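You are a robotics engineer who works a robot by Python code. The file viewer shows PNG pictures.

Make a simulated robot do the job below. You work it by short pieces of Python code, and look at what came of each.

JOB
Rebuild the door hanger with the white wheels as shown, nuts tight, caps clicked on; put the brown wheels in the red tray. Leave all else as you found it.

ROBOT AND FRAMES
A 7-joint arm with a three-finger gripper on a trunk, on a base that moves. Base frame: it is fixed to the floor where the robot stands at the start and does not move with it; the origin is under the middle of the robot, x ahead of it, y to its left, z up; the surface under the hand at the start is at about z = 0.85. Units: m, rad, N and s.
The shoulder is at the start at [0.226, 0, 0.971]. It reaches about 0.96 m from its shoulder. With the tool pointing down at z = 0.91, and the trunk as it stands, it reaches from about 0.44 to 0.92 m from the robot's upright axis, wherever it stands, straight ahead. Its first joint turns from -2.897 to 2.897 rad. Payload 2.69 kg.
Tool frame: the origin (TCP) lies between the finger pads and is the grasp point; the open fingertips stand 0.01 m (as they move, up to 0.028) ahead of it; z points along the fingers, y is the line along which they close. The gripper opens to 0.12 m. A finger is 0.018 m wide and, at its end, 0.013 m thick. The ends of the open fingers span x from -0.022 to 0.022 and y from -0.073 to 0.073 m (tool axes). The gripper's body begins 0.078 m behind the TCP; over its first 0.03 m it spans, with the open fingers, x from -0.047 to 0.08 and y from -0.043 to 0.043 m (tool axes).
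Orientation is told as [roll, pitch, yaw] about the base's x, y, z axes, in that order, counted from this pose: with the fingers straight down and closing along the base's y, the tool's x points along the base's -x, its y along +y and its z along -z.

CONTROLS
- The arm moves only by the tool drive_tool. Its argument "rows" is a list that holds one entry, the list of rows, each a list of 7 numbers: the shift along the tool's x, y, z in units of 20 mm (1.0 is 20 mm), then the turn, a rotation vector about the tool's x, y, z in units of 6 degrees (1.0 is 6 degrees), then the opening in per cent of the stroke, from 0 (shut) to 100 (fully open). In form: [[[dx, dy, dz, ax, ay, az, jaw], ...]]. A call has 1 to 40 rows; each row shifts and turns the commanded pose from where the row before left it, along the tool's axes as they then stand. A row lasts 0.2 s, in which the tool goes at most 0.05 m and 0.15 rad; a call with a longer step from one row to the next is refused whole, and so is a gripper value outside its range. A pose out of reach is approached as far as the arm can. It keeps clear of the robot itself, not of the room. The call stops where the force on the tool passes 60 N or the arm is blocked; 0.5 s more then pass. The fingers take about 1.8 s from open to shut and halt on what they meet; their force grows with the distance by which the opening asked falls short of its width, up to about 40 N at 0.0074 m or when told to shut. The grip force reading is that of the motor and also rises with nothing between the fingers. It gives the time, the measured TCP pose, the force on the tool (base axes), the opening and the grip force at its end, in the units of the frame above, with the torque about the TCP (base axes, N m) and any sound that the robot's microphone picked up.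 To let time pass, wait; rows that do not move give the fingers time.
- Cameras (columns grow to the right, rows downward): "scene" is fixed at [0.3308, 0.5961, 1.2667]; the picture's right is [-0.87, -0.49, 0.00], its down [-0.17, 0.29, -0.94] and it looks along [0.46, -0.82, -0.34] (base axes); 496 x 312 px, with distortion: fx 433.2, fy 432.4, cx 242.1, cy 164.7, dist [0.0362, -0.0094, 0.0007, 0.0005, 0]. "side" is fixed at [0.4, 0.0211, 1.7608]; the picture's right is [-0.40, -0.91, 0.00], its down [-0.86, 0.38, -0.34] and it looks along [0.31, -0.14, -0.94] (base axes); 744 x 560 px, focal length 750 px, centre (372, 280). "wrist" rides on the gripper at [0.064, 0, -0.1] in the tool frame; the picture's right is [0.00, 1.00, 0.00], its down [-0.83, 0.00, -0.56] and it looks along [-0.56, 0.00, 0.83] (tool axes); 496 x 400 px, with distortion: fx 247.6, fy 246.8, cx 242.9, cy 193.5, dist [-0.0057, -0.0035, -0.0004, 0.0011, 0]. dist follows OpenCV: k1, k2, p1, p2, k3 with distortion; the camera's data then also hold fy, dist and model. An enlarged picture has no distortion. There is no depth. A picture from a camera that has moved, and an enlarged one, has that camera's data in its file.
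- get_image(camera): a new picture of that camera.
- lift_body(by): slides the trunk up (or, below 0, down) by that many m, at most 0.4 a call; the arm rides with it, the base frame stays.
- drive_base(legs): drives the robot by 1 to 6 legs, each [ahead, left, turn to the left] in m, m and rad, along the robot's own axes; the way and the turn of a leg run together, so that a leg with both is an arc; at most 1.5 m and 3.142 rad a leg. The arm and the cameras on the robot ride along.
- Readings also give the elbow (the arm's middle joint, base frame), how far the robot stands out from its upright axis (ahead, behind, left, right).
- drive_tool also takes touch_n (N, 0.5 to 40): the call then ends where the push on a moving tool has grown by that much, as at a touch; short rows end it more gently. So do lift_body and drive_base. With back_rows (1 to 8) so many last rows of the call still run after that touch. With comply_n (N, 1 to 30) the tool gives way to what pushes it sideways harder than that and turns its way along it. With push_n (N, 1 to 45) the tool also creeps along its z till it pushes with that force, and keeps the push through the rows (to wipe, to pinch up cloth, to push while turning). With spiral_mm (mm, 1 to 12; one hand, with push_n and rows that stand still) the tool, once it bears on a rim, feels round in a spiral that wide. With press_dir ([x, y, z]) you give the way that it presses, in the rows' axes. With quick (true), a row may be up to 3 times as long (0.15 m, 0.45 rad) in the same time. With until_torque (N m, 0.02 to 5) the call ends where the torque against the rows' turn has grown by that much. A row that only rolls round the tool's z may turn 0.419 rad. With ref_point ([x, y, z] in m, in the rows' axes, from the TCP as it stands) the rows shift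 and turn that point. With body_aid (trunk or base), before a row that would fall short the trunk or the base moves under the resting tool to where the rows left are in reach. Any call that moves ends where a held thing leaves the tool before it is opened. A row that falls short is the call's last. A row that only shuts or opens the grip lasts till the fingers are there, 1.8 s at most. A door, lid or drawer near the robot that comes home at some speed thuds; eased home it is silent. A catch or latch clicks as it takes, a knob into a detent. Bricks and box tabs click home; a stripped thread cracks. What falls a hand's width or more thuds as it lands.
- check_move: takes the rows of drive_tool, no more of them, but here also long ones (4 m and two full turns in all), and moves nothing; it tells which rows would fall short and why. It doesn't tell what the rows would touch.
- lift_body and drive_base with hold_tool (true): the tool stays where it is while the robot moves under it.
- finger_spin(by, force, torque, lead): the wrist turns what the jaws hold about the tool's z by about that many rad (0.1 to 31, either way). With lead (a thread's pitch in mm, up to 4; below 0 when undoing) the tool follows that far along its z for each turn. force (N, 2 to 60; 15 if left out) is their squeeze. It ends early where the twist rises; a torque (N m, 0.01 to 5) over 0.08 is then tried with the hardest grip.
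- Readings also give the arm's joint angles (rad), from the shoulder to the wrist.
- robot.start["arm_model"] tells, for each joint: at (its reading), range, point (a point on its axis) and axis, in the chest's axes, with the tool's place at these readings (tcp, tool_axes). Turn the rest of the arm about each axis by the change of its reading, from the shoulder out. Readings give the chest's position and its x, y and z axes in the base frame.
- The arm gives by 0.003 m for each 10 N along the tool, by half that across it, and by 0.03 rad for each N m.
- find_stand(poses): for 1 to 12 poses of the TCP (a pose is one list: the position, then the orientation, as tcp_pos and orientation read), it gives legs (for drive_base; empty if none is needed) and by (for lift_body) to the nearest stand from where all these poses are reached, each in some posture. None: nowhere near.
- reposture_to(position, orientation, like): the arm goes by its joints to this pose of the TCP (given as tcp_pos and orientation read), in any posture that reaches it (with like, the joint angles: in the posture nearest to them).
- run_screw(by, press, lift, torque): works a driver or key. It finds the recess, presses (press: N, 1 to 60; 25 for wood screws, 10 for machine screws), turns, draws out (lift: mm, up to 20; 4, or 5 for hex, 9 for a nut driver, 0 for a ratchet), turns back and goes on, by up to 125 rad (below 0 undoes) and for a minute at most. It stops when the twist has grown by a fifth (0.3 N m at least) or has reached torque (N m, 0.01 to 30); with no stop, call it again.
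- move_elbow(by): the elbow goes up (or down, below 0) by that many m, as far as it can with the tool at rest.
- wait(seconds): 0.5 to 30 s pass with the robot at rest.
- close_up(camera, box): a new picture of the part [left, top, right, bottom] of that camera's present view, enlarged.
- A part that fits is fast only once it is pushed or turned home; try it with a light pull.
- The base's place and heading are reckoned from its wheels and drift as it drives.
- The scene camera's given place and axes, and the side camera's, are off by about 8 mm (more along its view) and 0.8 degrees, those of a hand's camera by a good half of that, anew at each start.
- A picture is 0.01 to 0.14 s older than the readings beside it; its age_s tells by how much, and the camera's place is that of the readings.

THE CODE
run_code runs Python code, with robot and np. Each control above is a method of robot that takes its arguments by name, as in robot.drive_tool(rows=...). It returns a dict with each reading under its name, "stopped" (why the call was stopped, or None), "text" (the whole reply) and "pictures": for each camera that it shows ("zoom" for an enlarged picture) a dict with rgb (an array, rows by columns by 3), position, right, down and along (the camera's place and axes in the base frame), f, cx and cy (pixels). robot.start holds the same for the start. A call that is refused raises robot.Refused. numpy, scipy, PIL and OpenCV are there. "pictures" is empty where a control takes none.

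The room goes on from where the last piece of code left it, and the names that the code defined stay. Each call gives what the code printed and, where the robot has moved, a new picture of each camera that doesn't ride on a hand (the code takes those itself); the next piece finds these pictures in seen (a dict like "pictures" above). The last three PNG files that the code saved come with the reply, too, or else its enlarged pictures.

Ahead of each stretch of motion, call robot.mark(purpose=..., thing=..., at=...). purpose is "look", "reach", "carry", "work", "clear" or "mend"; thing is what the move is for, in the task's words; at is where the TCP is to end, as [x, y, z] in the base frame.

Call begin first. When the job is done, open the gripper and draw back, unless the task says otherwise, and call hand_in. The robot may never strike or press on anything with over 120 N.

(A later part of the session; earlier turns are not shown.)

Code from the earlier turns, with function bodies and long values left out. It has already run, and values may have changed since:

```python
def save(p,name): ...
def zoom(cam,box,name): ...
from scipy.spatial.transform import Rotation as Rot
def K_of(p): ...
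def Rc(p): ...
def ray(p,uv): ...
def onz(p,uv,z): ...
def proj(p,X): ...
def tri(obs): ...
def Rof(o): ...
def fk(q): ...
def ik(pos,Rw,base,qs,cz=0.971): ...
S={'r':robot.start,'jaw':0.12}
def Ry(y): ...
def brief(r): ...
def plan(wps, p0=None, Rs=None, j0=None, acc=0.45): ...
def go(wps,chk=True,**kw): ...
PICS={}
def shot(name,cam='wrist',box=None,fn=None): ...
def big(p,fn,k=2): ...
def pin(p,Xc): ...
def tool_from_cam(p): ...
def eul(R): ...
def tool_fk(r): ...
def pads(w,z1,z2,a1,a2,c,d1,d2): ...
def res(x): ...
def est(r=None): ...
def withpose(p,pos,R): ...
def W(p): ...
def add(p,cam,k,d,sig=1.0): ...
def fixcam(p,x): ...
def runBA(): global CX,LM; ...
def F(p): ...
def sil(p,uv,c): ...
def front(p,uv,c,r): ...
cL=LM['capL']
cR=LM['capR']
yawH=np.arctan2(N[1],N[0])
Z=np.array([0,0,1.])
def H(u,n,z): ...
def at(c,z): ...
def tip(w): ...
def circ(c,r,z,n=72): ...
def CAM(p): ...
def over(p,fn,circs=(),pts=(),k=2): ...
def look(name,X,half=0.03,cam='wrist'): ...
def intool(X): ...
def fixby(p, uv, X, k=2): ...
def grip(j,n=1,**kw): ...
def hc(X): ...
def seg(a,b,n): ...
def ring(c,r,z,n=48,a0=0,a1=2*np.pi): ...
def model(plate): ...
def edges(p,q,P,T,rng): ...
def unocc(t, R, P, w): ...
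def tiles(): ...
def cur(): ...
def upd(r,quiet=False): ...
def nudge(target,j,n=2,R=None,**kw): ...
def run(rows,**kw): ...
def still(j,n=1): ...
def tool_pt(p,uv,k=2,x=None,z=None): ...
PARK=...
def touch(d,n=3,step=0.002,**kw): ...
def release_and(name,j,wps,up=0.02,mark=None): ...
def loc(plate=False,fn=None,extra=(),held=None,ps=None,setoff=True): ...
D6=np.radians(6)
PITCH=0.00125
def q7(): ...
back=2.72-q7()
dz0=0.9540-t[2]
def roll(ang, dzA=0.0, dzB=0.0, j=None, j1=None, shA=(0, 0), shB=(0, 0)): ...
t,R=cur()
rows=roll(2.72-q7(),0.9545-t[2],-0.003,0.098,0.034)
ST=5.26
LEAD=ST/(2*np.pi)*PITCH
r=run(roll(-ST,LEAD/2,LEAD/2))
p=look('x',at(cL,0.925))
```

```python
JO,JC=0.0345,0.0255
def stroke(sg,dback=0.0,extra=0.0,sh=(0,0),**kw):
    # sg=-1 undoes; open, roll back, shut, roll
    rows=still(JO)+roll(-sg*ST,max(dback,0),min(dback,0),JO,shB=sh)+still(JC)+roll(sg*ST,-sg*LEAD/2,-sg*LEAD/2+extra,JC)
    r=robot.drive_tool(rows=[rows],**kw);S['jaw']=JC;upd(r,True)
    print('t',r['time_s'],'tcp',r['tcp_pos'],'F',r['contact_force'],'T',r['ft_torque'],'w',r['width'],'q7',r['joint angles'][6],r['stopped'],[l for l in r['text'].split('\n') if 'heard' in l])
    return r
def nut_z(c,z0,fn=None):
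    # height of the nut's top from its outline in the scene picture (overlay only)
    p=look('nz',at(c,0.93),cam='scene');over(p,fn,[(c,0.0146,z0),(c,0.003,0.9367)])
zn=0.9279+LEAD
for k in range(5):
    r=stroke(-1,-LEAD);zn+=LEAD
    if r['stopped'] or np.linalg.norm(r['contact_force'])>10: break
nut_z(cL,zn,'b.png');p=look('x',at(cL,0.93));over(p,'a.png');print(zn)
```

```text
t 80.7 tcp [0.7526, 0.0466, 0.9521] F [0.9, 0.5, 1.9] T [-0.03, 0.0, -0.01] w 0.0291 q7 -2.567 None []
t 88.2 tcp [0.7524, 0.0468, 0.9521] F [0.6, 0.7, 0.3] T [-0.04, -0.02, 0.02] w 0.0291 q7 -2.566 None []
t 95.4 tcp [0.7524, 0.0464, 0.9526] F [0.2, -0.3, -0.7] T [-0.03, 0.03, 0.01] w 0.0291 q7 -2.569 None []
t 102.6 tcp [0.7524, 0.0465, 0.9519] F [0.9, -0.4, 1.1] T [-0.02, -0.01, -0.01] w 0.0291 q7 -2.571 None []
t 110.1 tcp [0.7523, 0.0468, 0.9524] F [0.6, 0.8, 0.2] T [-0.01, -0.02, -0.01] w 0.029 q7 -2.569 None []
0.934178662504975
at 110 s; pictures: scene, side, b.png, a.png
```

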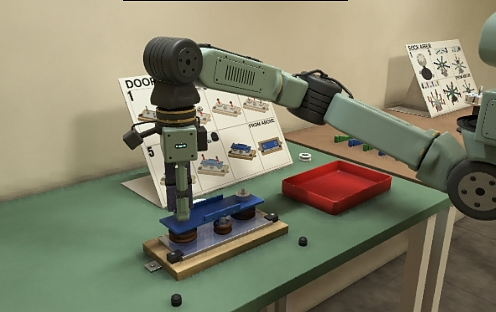

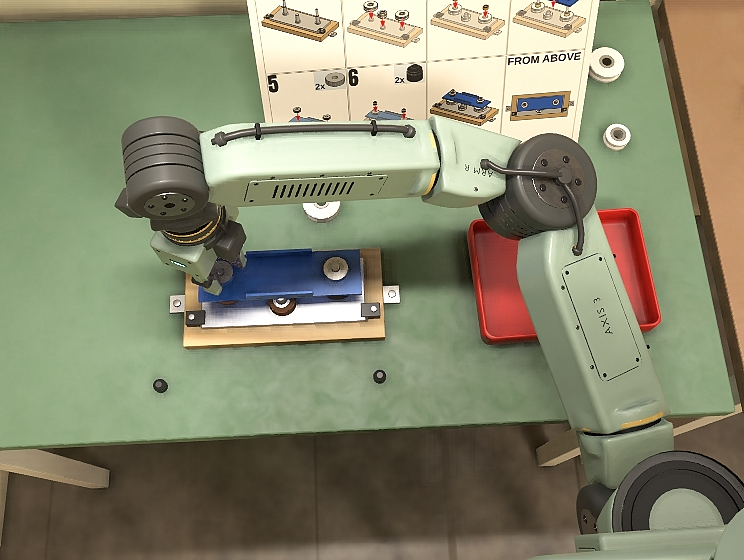

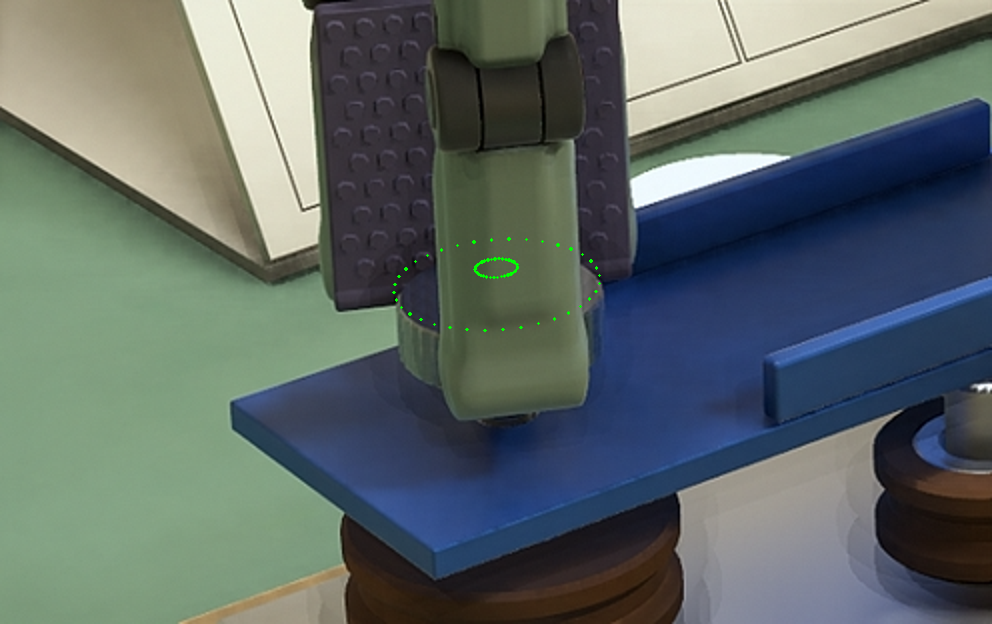

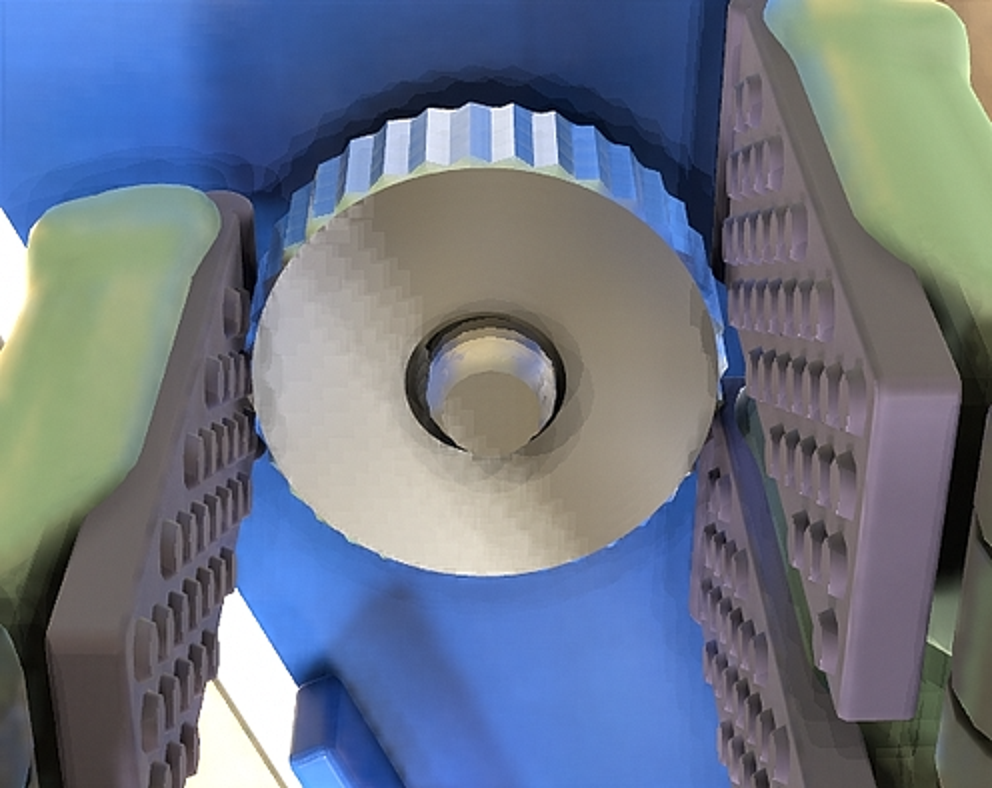

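```python
robot.mark(purpose='work',thing='left nut: lift off the stud',at=at(cL,0.98).tolist())
r=run([[0,0,-0.05,0,0,0,JC/0.12*100]]*4,touch_n=4)
nut_z(cL,0.9324+0.004,'b.png');p=look('x',at(cL,0.935));over(p,'a.png')
```

```text
t 111.3 tcp [0.7536, 0.0467, 0.9574] ori [-0.003, 0.0, -2.373] F [-0.3, -0.6, -0.2] T [-0.02, -0.03, -0.03] w 0.029 gf 15.7 stop None
   > joints allow a turn about the tool's z of: [5.585, -0.349]
at 111 s; pictures: scene, side, b.png, a.png
```

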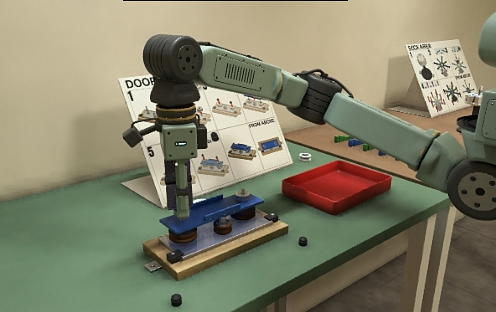

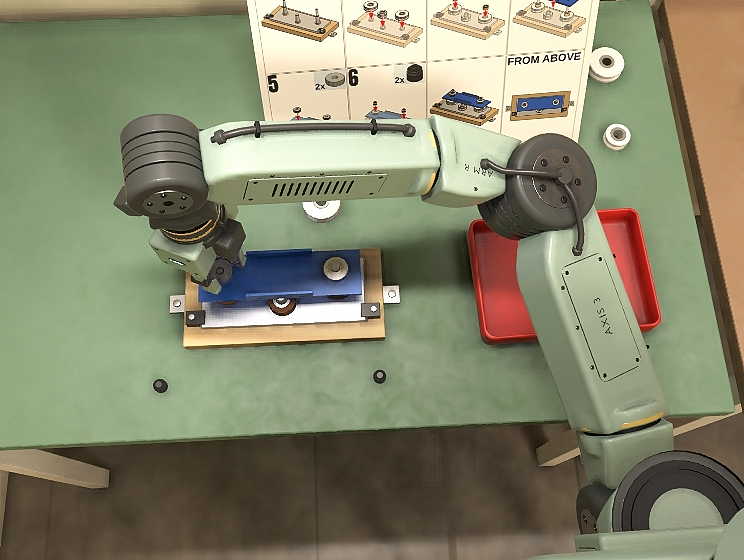

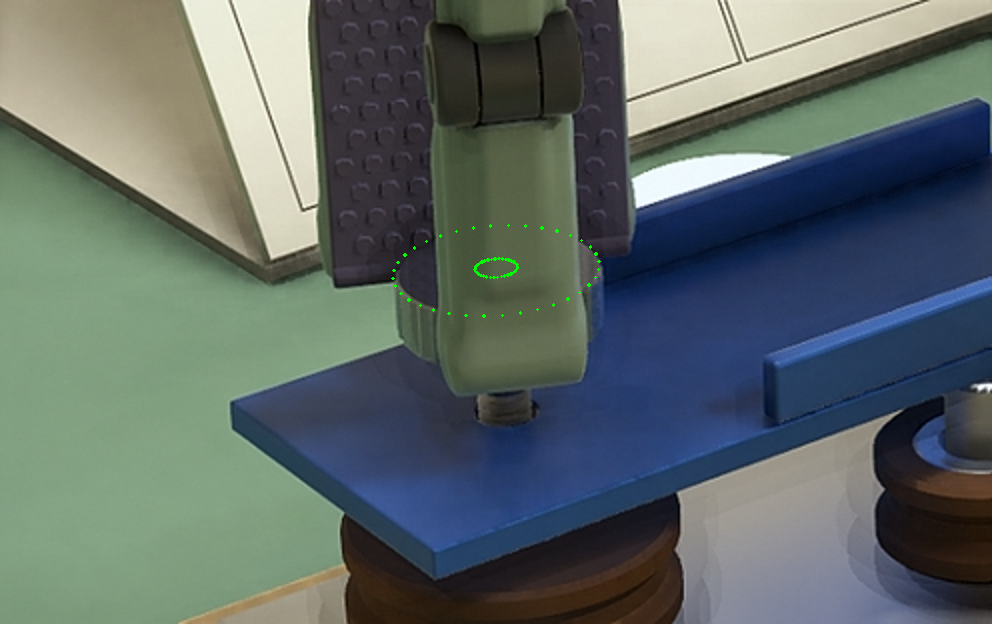

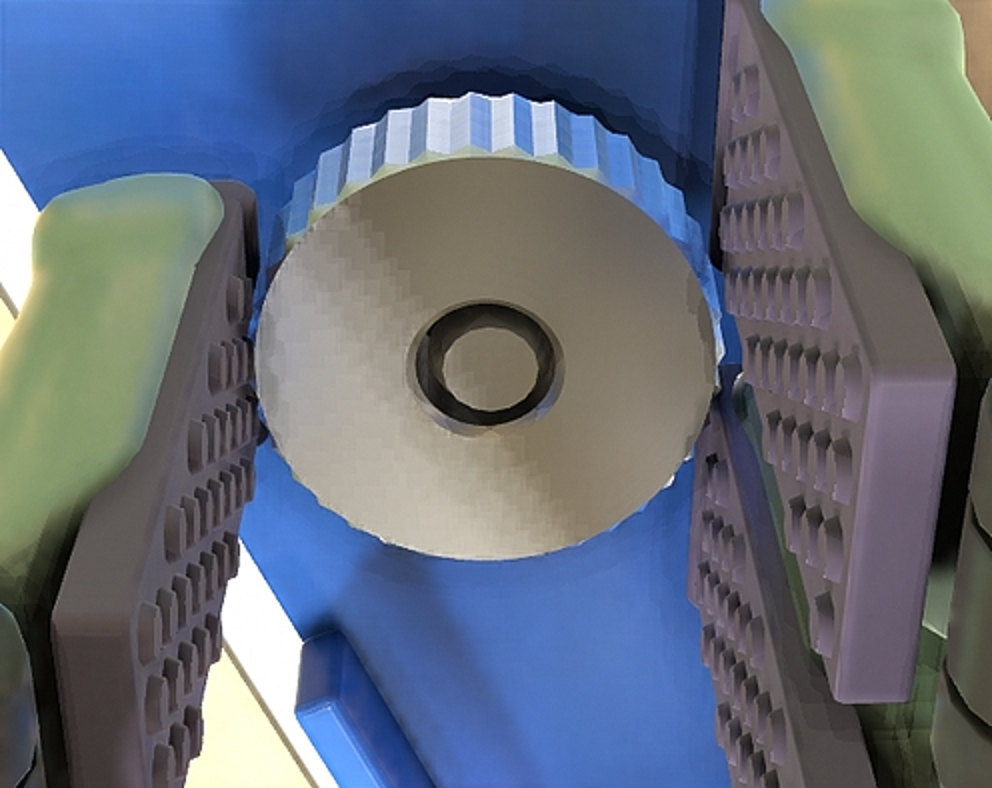

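```python
t,R=cur();y=eul(R)[2]%(2*np.pi);c=PARK['nutL']
robot.mark(purpose='carry',thing='left nut to the table',at=at(c,0.883).tolist())
yp=yawH+np.pi/2
r=go([dict(p=t+Z*0.021,R=Ry(y-0.3),v=0.05),dict(p=t+Z*0.032,R=Ry(y-0.45),b=0.01),dict(p=at(c,0.975),R=Ry(yp+0.9),b=0.05),dict(p=at(c,0.892),R=Ry(yp))])
r=touch(0.014,2.5)
assert r['stopped']
yS=yawH-1.0
r=release_and('nutL',0.038,lambda t:[dict(p=at(t,0.985),R=Ry(yp-0.7),b=0.04),dict(p=at(cR,0.985),R=Ry(yS+0.12),j=0.04,b=0.012),dict(p=at(cR,0.968),R=Ry(yS),v=0.1)],mark=dict(purpose='reach',thing='right nut',at=at(cR,0.95).tolist()))
print(r['joint angles'])
loc(True)
p=look('x',at(cR,0.93));over(p,'a.png',[(cR,0.0146,0.9266),(cR,0.003,0.9367)],[at(cR,0.9367)]);print(intool(cR))
p=look('xs',at(c,0.86),cam='scene');over(p,'b.png')
```

```text
t 116.0 tcp [0.6516, 0.1191, 0.8909] ori [0.002, 0.0, 1.19] F [0.7, -0.1, -0.2] T [0.0, -0.01, -0.01] w 0.029 gf 16.0 stop None
   > joints allow a turn about the tool's z of: [2.618, -3.491]
t 117.7 tcp [0.6518, 0.1179, 0.8832] ori [0.002, 0.002, 1.195] F [-0.1, -0.3, 0.8] T [-0.01, -0.02, 0.0] w 0.029 gf 14.8 stop stopped in row 6: the force on the tool changed by as much as was asked; the commanded pose now lies on the row's line, as far along as the tool got
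   > joints allow a turn about the tool's z of: [2.618, -3.491]
   > stopped in row 6: the force on the tool changed by as much as was asked; the commanded pose now lies on the row's line, as far along as the tool got
t 118.2 tcp [0.6518, 0.1179, 0.8832] ori [0.002, 0.002, 1.195] F [0.4, -0.4, 0.8] T [0.02, -0.01, -0.02] w 0.0385 gf 0.0 stop None
   > mean force: [-0.14, 0.06, 0.62]
   > joints allow a turn about the tool's z of: [2.618, -3.491]
t 122.9 tcp [0.7035, -0.0797, 0.9664] ori [0.003, 0.003, -1.377] F [0.5, 0.1, 0.1] T [0.0, -0.01, 0.0] w 0.0393 gf 0.1 stop None
   > joints allow a turn about the tool's z of: [0.349, -5.76]
[0.279, 2.021, -1.285, 1.833, 2.084, -1.7, 2.667]
loc d(u,n,z)mm [-1.19  1.04  0.95] rot [-0.0002  0.0003  0.0002] n 106 inl 80
  tcp(u,n,z) [-0.0667  0.0008  0.9677] ori [ 0.0017  0.0031 -0.9956]
[ 0.0002 -0.0008  0.0259]
at 123 s; pictures: scene, side, a.png, b.png
```

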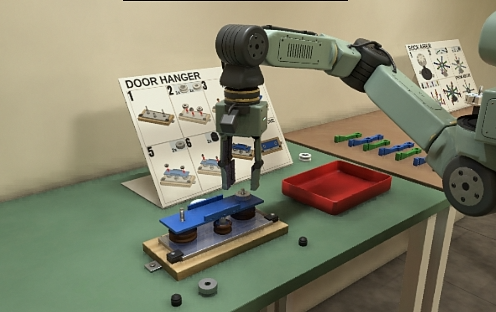

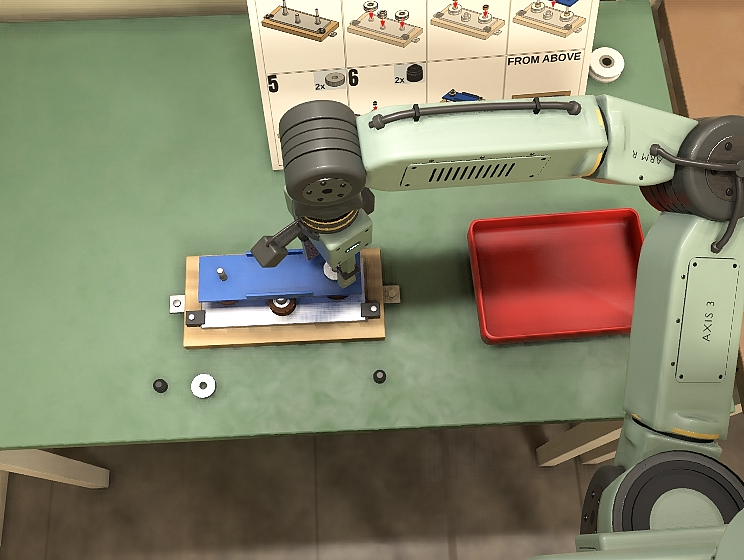

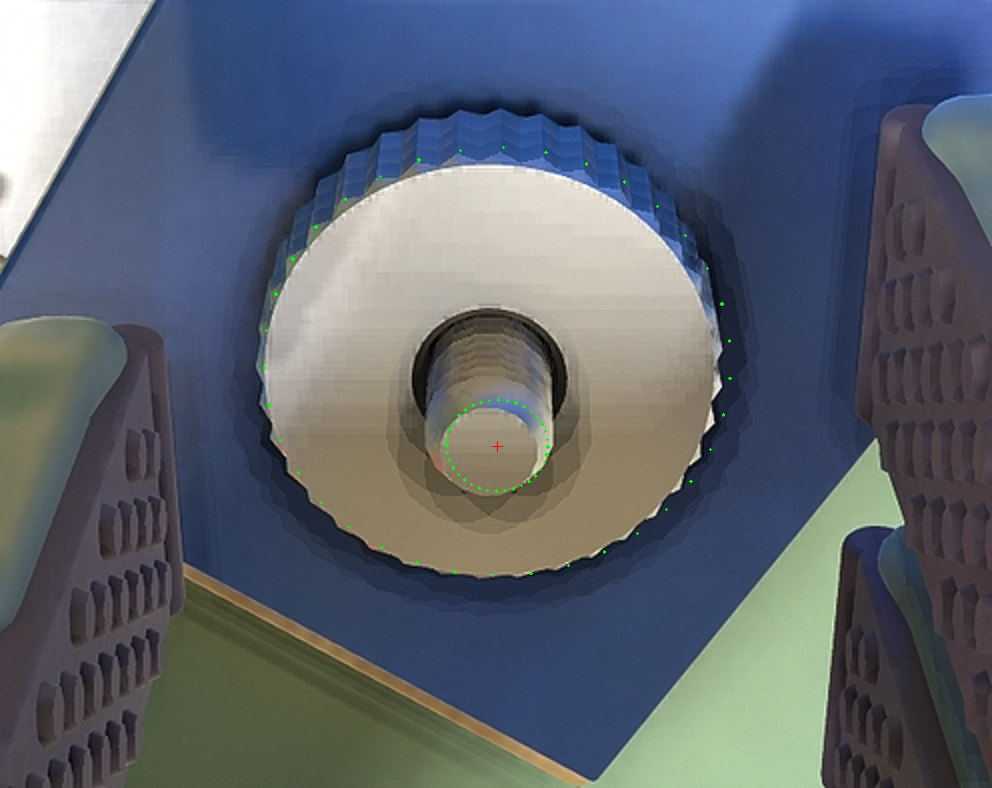

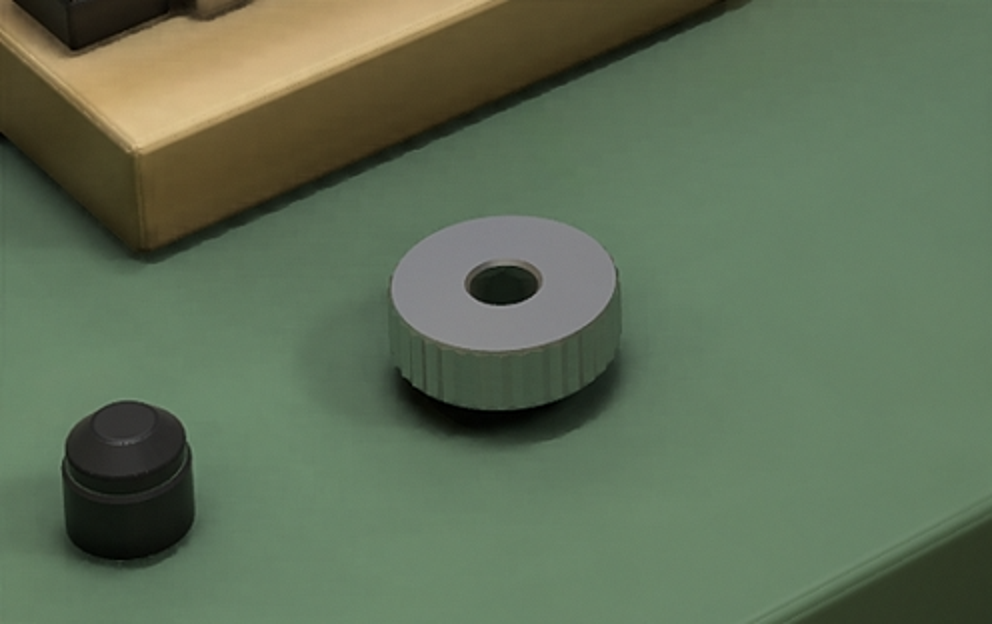

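```python
p=PICS['x'];p['tcp']=p['tcp']-Z*0.0005;fixby(p,(488,450),at(cR,0.9367))
t,R=cur();tgt=at(cR,0.9500)-R@np.array([0.0002,0.0003,0])
robot.mark(purpose='reach',thing='right nut',at=tgt.tolist())
rows,_=plan([dict(p=tgt,R=Ry(yS),j=0.034,v=0.05)])
r=run(rows+still(0.0235))
p=look('x',at(cR,0.93));over(p,'a.png');p=look('xs',at(cR,0.925),cam='scene');over(p,'b.png',[(cR,0.0146,0.9266)])
```

```text
off [ 0.0011 -0.0014  0.0004] tcp [ 0.7036 -0.0804  0.9672] X in tool [ 0.0002 -0.0014  0.0305]
t 124.6 tcp [0.7016, -0.0808, 0.9519] ori [-0.004, -0.01, -1.379] F [1.4, 0.3, -0.2] T [-0.01, -0.01, 0.0] w 0.0289 gf 23.0 stop None
   > joints allow a turn about the tool's z of: [0.349, -5.76]
at 125 s; pictures: scene, side, a.png, b.png
```

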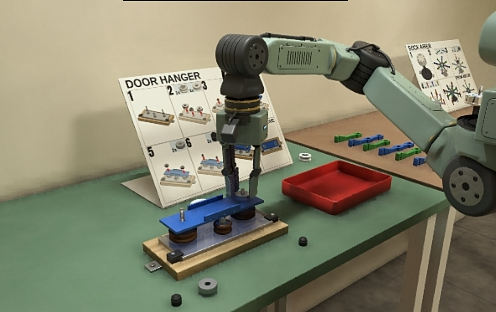

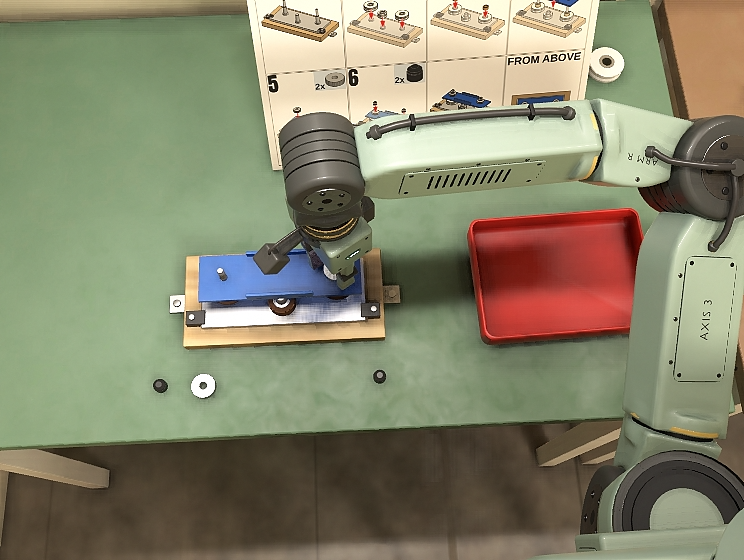

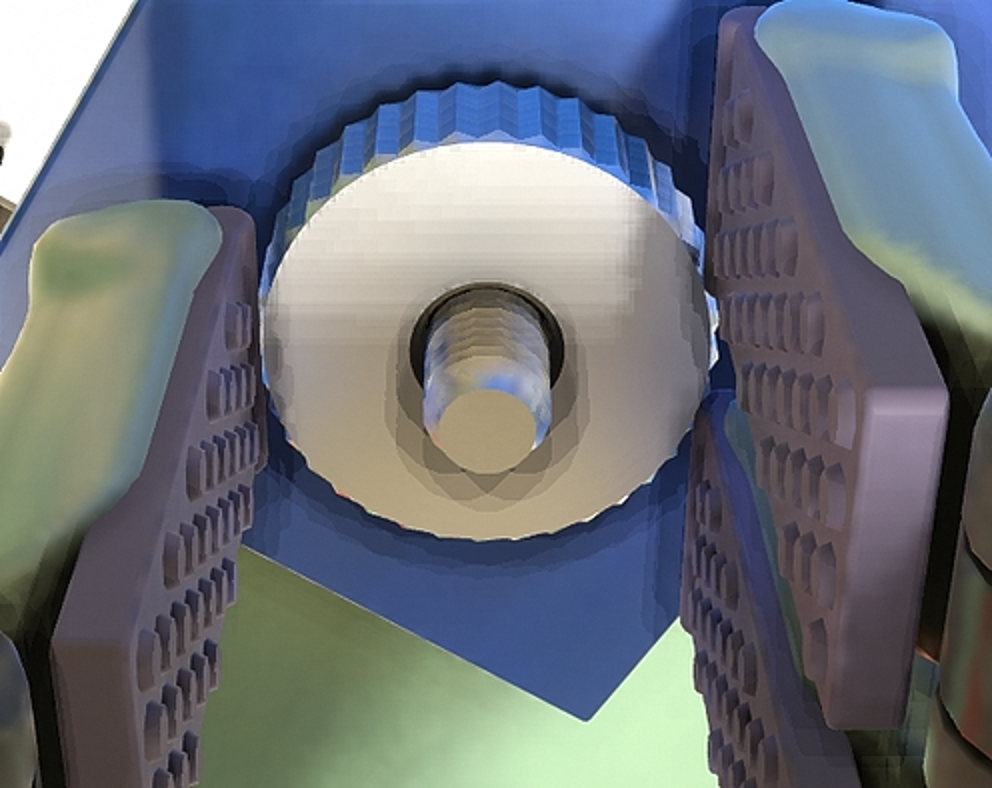

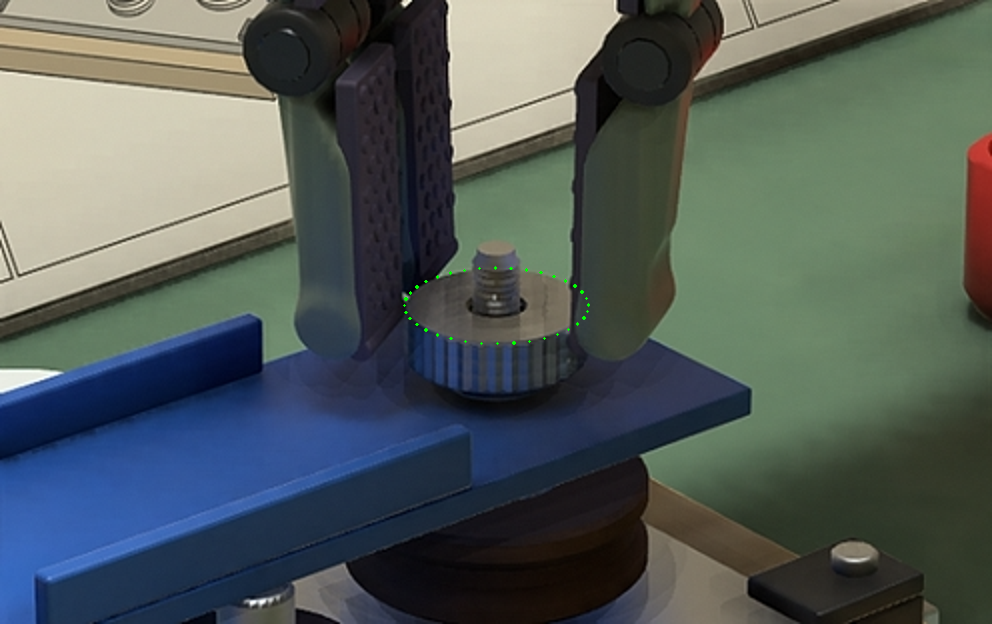

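```python
robot.mark(purpose='work',thing='right nut: unscrew',at=at(cR,0.955).tolist())
J=0.0235/0.12*100;done=0
for a in (0.012,0.015,0.025):
    r=run([[0,0,0,0,0,-a/D6,J]]);done+=a
r=run(roll(-(ST-done),LEAD/2,LEAD/2));print(r['joint angles'])
zn=0.9266+LEAD
nut_z(cR,zn,'b.png')
```

```text
t 125.1 tcp [0.7016, -0.0808, 0.9519] ori [-0.005, -0.01, -1.372] F [-0.2, 0.2, -0.3] T [0.01, 0.0, -0.1] w 0.0289 gf 22.6 stop None
   > joints allow a turn about the tool's z of: [0.349, -5.76]
t 125.5 tcp [0.7016, -0.0808, 0.9519] ori [-0.001, -0.007, -1.36] F [2.3, 0.1, 0.4] T [-0.02, -0.02, -0.07] w 0.0289 gf 22.3 stop None
   > joints allow a turn about the tool's z of: [0.349, -5.76]
t 125.9 tcp [0.7016, -0.0808, 0.9519] ori [-0.002, -0.009, -1.334] F [0.5, 0.0, 1.1] T [-0.03, -0.03, -0.09] w 0.0289 gf 21.9 stop None
   > joints allow a turn about the tool's z of: [0.349, -5.76]
t 129.1 tcp [0.7026, -0.0802, 0.9524] ori [0.005, -0.002, -2.405] F [0.2, 0.1, -0.3] T [-0.05, -0.01, 0.0] w 0.0289 gf 22.3 stop None
   > joints allow a turn about the tool's z of: [5.585, -0.524]
[0.229, 1.859, -1.206, 1.861, 1.958, -1.824, -2.505]
at 129 s; pictures: scene, side, b.png
```

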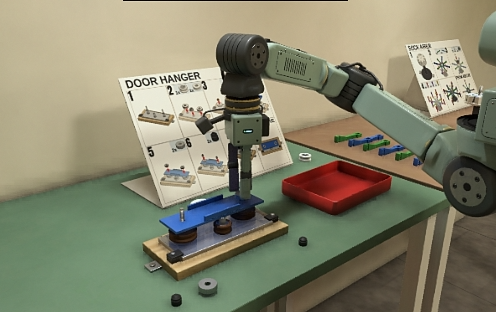

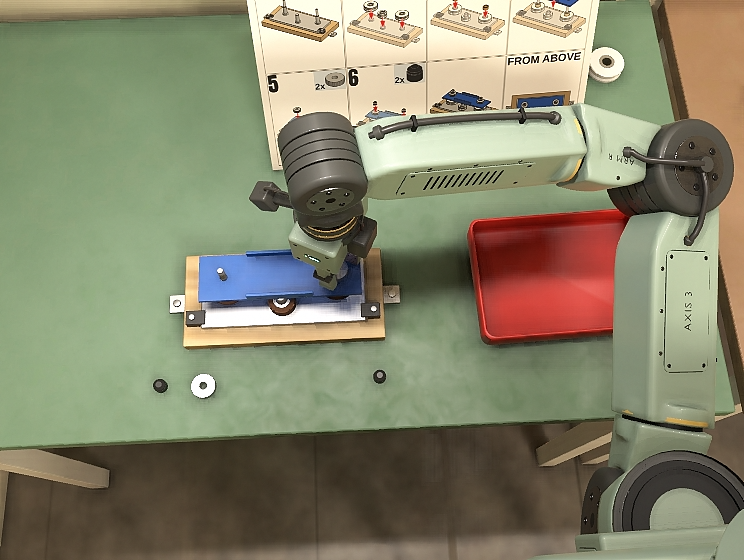

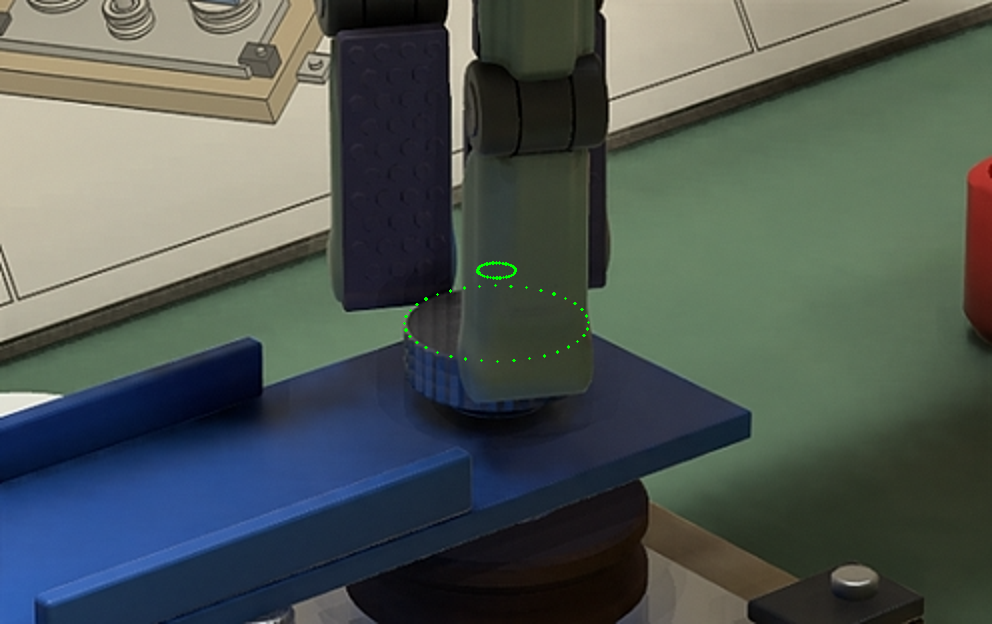

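```python
for k in range(4):
    r=stroke(-1,-LEAD-0.0002);zn+=LEAD
    if r['stopped'] or np.linalg.norm(r['contact_force'])>10: break
nut_z(cR,zn,'b.png')
robot.mark(purpose='work',thing='right nut: lift off the stud',at=at(cR,0.98).tolist())
r=run([[0,0,-0.06,0,0,0,JC/0.12*100]]*4,touch_n=4)
p=look('x',at(cR,0.935));over(p,'a.png');nut_z(cR,zn+0.0048,'c.png')
```

```text
t 136.6 tcp [0.7024, -0.0803, 0.9524] F [0.0, -0.1, 0.7] T [0.01, 0.01, 0.05] w 0.0289 q7 -2.506 None []
t 144.0 tcp [0.7027, -0.0804, 0.9521] F [-0.9, 2.6, 0.0] T [0.03, -0.05, -0.03] w 0.0289 q7 -2.505 None []
t 151.4 tcp [0.7008, -0.0797, 0.9513] F [2.0, 3.2, 0.9] T [0.04, -0.05, -0.01] w 0.0289 q7 -2.506 None []
t 158.7 tcp [0.7011, -0.0793, 0.9514] F [0.6, 0.1, 0.7] T [-0.01, -0.01, -0.02] w 0.0292 q7 -2.506 None []
t 159.7 tcp [0.7002, -0.0805, 0.9566] ori [0.005, 0.002, -2.409] F [1.8, 0.1, -0.3] T [0.0, -0.08, 0.02] w 0.0292 gf 14.2 stop None
   > joints allow a turn about the tool's z of: [5.585, -0.524]
at 160 s; pictures: scene, side, b.png, a.png, c.png
```

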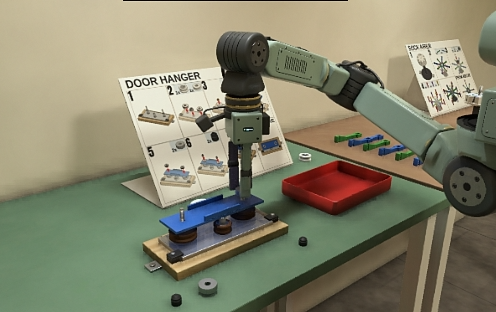

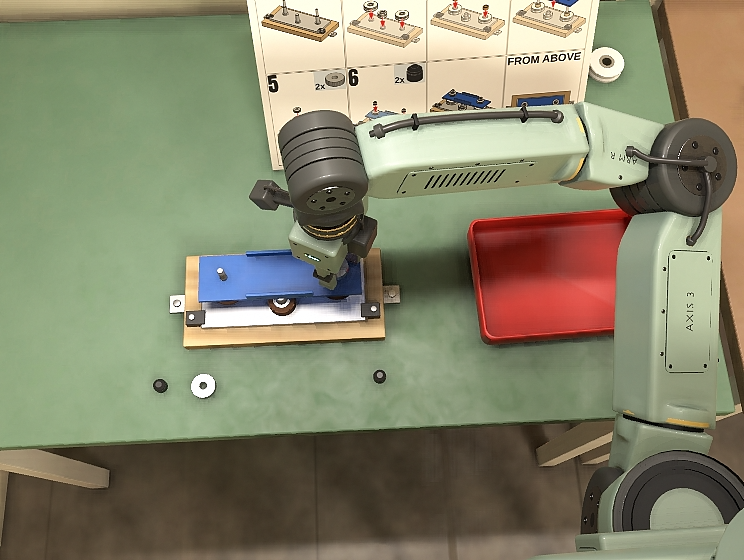

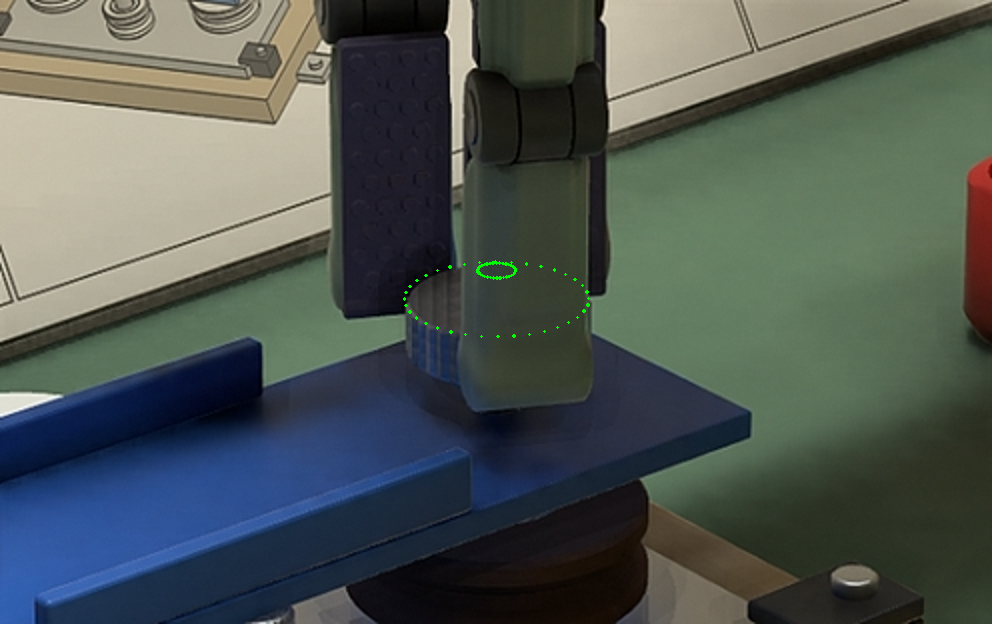

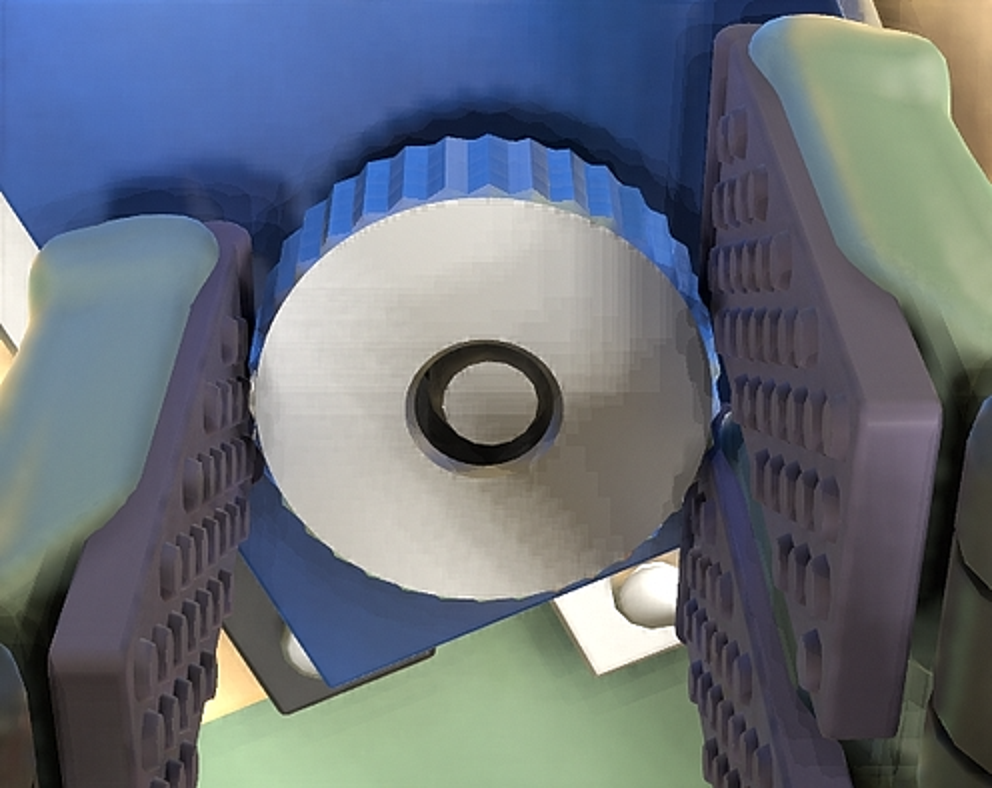

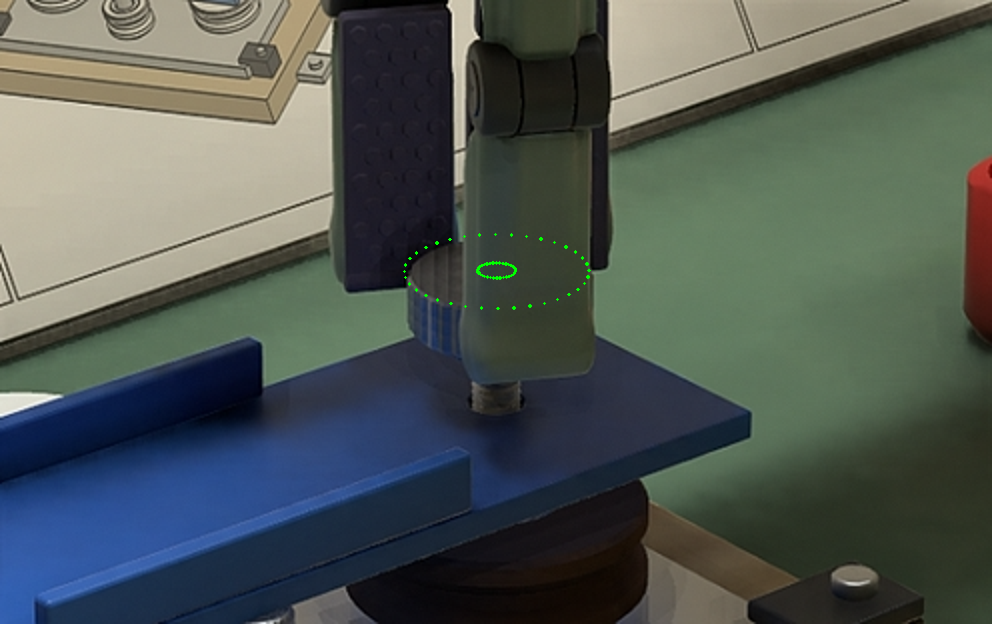

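```python
t,R=cur();y=eul(R)[2]%(2*np.pi);c=PARK['nutR']
robot.mark(purpose='carry',thing='right nut to the table',at=at(c,0.883).tolist())
yq=yp+1.2
r=go([dict(p=t+Z*0.021,R=Ry(y-0.25),v=0.05),dict(p=t+Z*0.032,R=Ry(y-0.35),b=0.01),dict(p=at(c,0.975),R=Ry(yq+0.45),b=0.05),dict(p=at(c,0.892),R=Ry(yq))])
r=touch(0.014,2.5)
assert r['stopped']
RP=Ry(yp)
r=release_and('nutR',0.038,lambda t:[dict(p=at(t,0.985),R=Ry(yq-0.5),j=0.05,b=0.04),dict(p=H(0,0,0.985),R=RP,j=0.072,b=0.02),dict(p=H(0,0,0.962),v=0.1)],mark=dict(purpose='reach',thing='blue plate',at=H(0,0,0.938).tolist()))
print(r['joint angles'])
loc(True,'a.png')
p=look('xs',H(0,0,0.92),half=0.07,cam='scene');over(p,'b.png')
```

```text
t 162.6 tcp [0.5931, -0.0307, 0.8918] ori [0.008, -0.004, 2.392] F [0.3, -0.1, -0.3] T [-0.03, -0.02, 0.0] w 0.0292 gf 14.2 stop None
   > joints allow a turn about the tool's z of: [3.84, -2.443]
t 164.4 tcp [0.5934, -0.0296, 0.8827] ori [0.008, -0.004, 2.393] F [0.2, -0.5, -0.7] T [-0.03, -0.02, 0.0] w 0.0292 gf 14.9 stop stopped in row 7: the force on the tool changed by as much as was asked; the commanded pose now lies on the row's line, as far along as the tool got
   > joints allow a turn about the tool's z of: [3.84, -2.443]
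   > stopped in row 7: the force on the tool changed by as much as was asked; the commanded pose now lies on the row's line, as far along as the tool got
t 165.1 tcp [0.5932, -0.0296, 0.8827] ori [0.0, -0.001, 2.395] F [-0.4, -0.5, -0.2] T [0.03, 0.03, 0.01] w 0.0383 gf 0.1 stop None
   > mean force: [0.05, 0.26, 0.39]
   > joints allow a turn about the tool's z of: [3.84, -2.443]
t 167.8 tcp [0.7266, -0.0162, 0.9615] ori [0.009, 0.002, 1.186] F [-0.5, -0.4, -0.5] T [0.0, 0.01, 0.0] w 0.0723 gf 0.0 stop None
   > joints allow a turn about the tool's z of: [2.967, -3.142]
[0.061, 1.993, -1.354, 1.658, 2.023, -1.731, 0.134]
loc d(u,n,z)mm [0.08 1.19 2.05] rot [ 0.0003  0.0001 -0.001 ] n 78 inl 56
  tcp(u,n,z) [ 0.0023 -0.0001  0.9637] ori [0.008  0.001  1.5644]
at 168 s; pictures: scene, side, a.png, b.png
```

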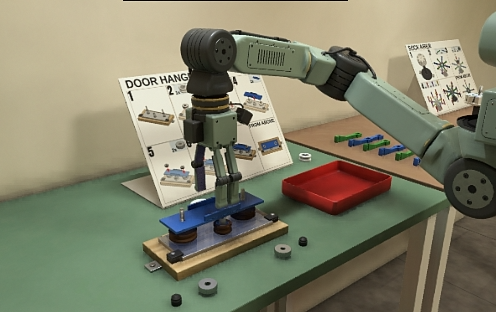

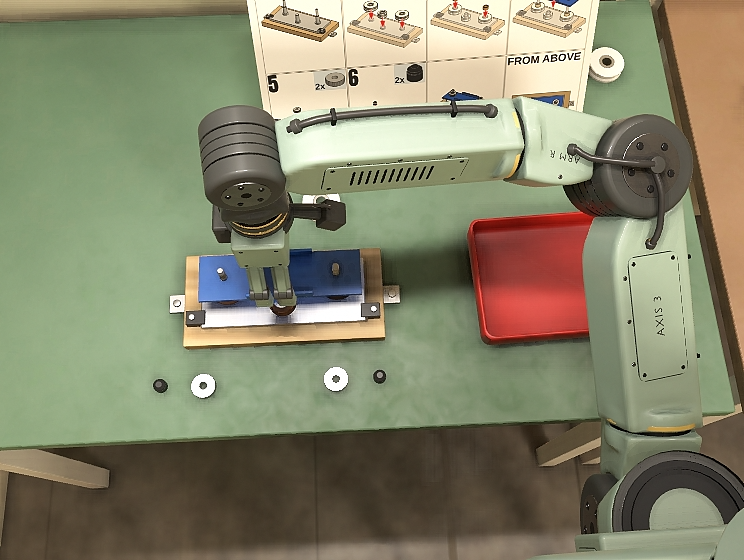

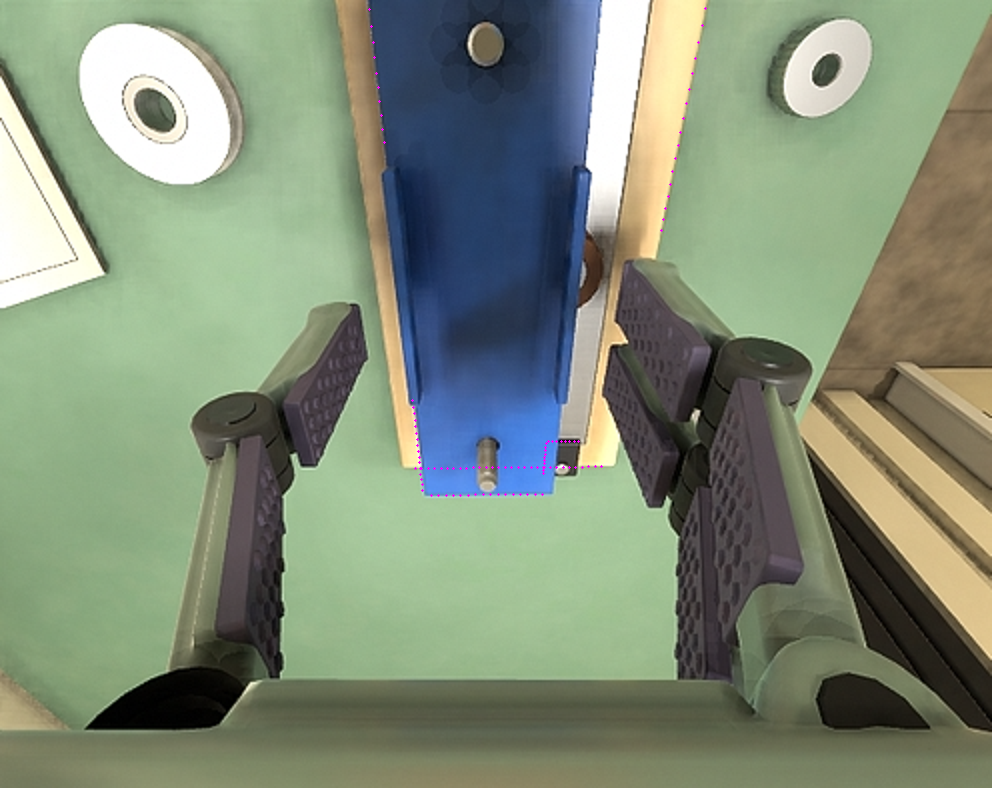

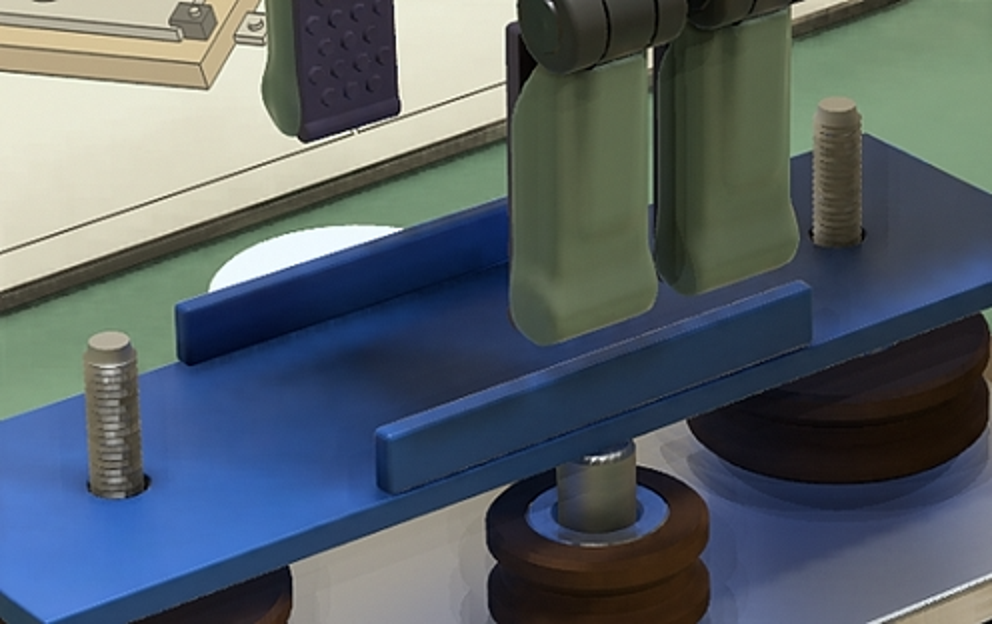

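```python
def half(Rt,f=0.6):
    R=cur()[1];return R@Rot.from_rotvec(Rot.from_matrix(R.T@Rt).as_rotvec()*f).as_matrix()
S['off'][2]=0.0007
robot.mark(purpose='reach',thing='blue plate',at=H(0,0,0.9385).tolist())
rows,_=plan([dict(p=H(0,-0.0002,0.939),R=half(RP),j=0.064,v=0.05)])
r=run(rows+still(0.050))
loc(True,'a.png')
p=look('xs',H(0,0,0.92),half=0.07,cam='scene');over(p,'b.png')
p=look('plate_onR',at(cR,0.9137),half=0.02);over(p,'c.png',[(cR,0.003,0.9367),(cR,0.0045,0.9137)])
look('plate_onL',at(cL,0.92),half=0.02);
```

```text
t 170.2 tcp [0.7269, -0.0204, 0.9405] ori [0.003, 0.004, 1.194] F [-1.6, 1.4, 0.5] T [-0.01, 0.09, 0.0] w 0.0581 gf 39.1 stop None
   > joints allow a turn about the tool's z of: [2.967, -3.142]
loc d(u,n,z)mm [1.62 0.1  0.2 ] rot [ 0.0002 -0.     -0.0004] n 71 inl 59
  tcp(u,n,z) [-0.0007  0.0001  0.94  ] ori [0.0025 0.0037 1.5733]
at 170 s; pictures: scene, side, a.png, b.png, c.png
```

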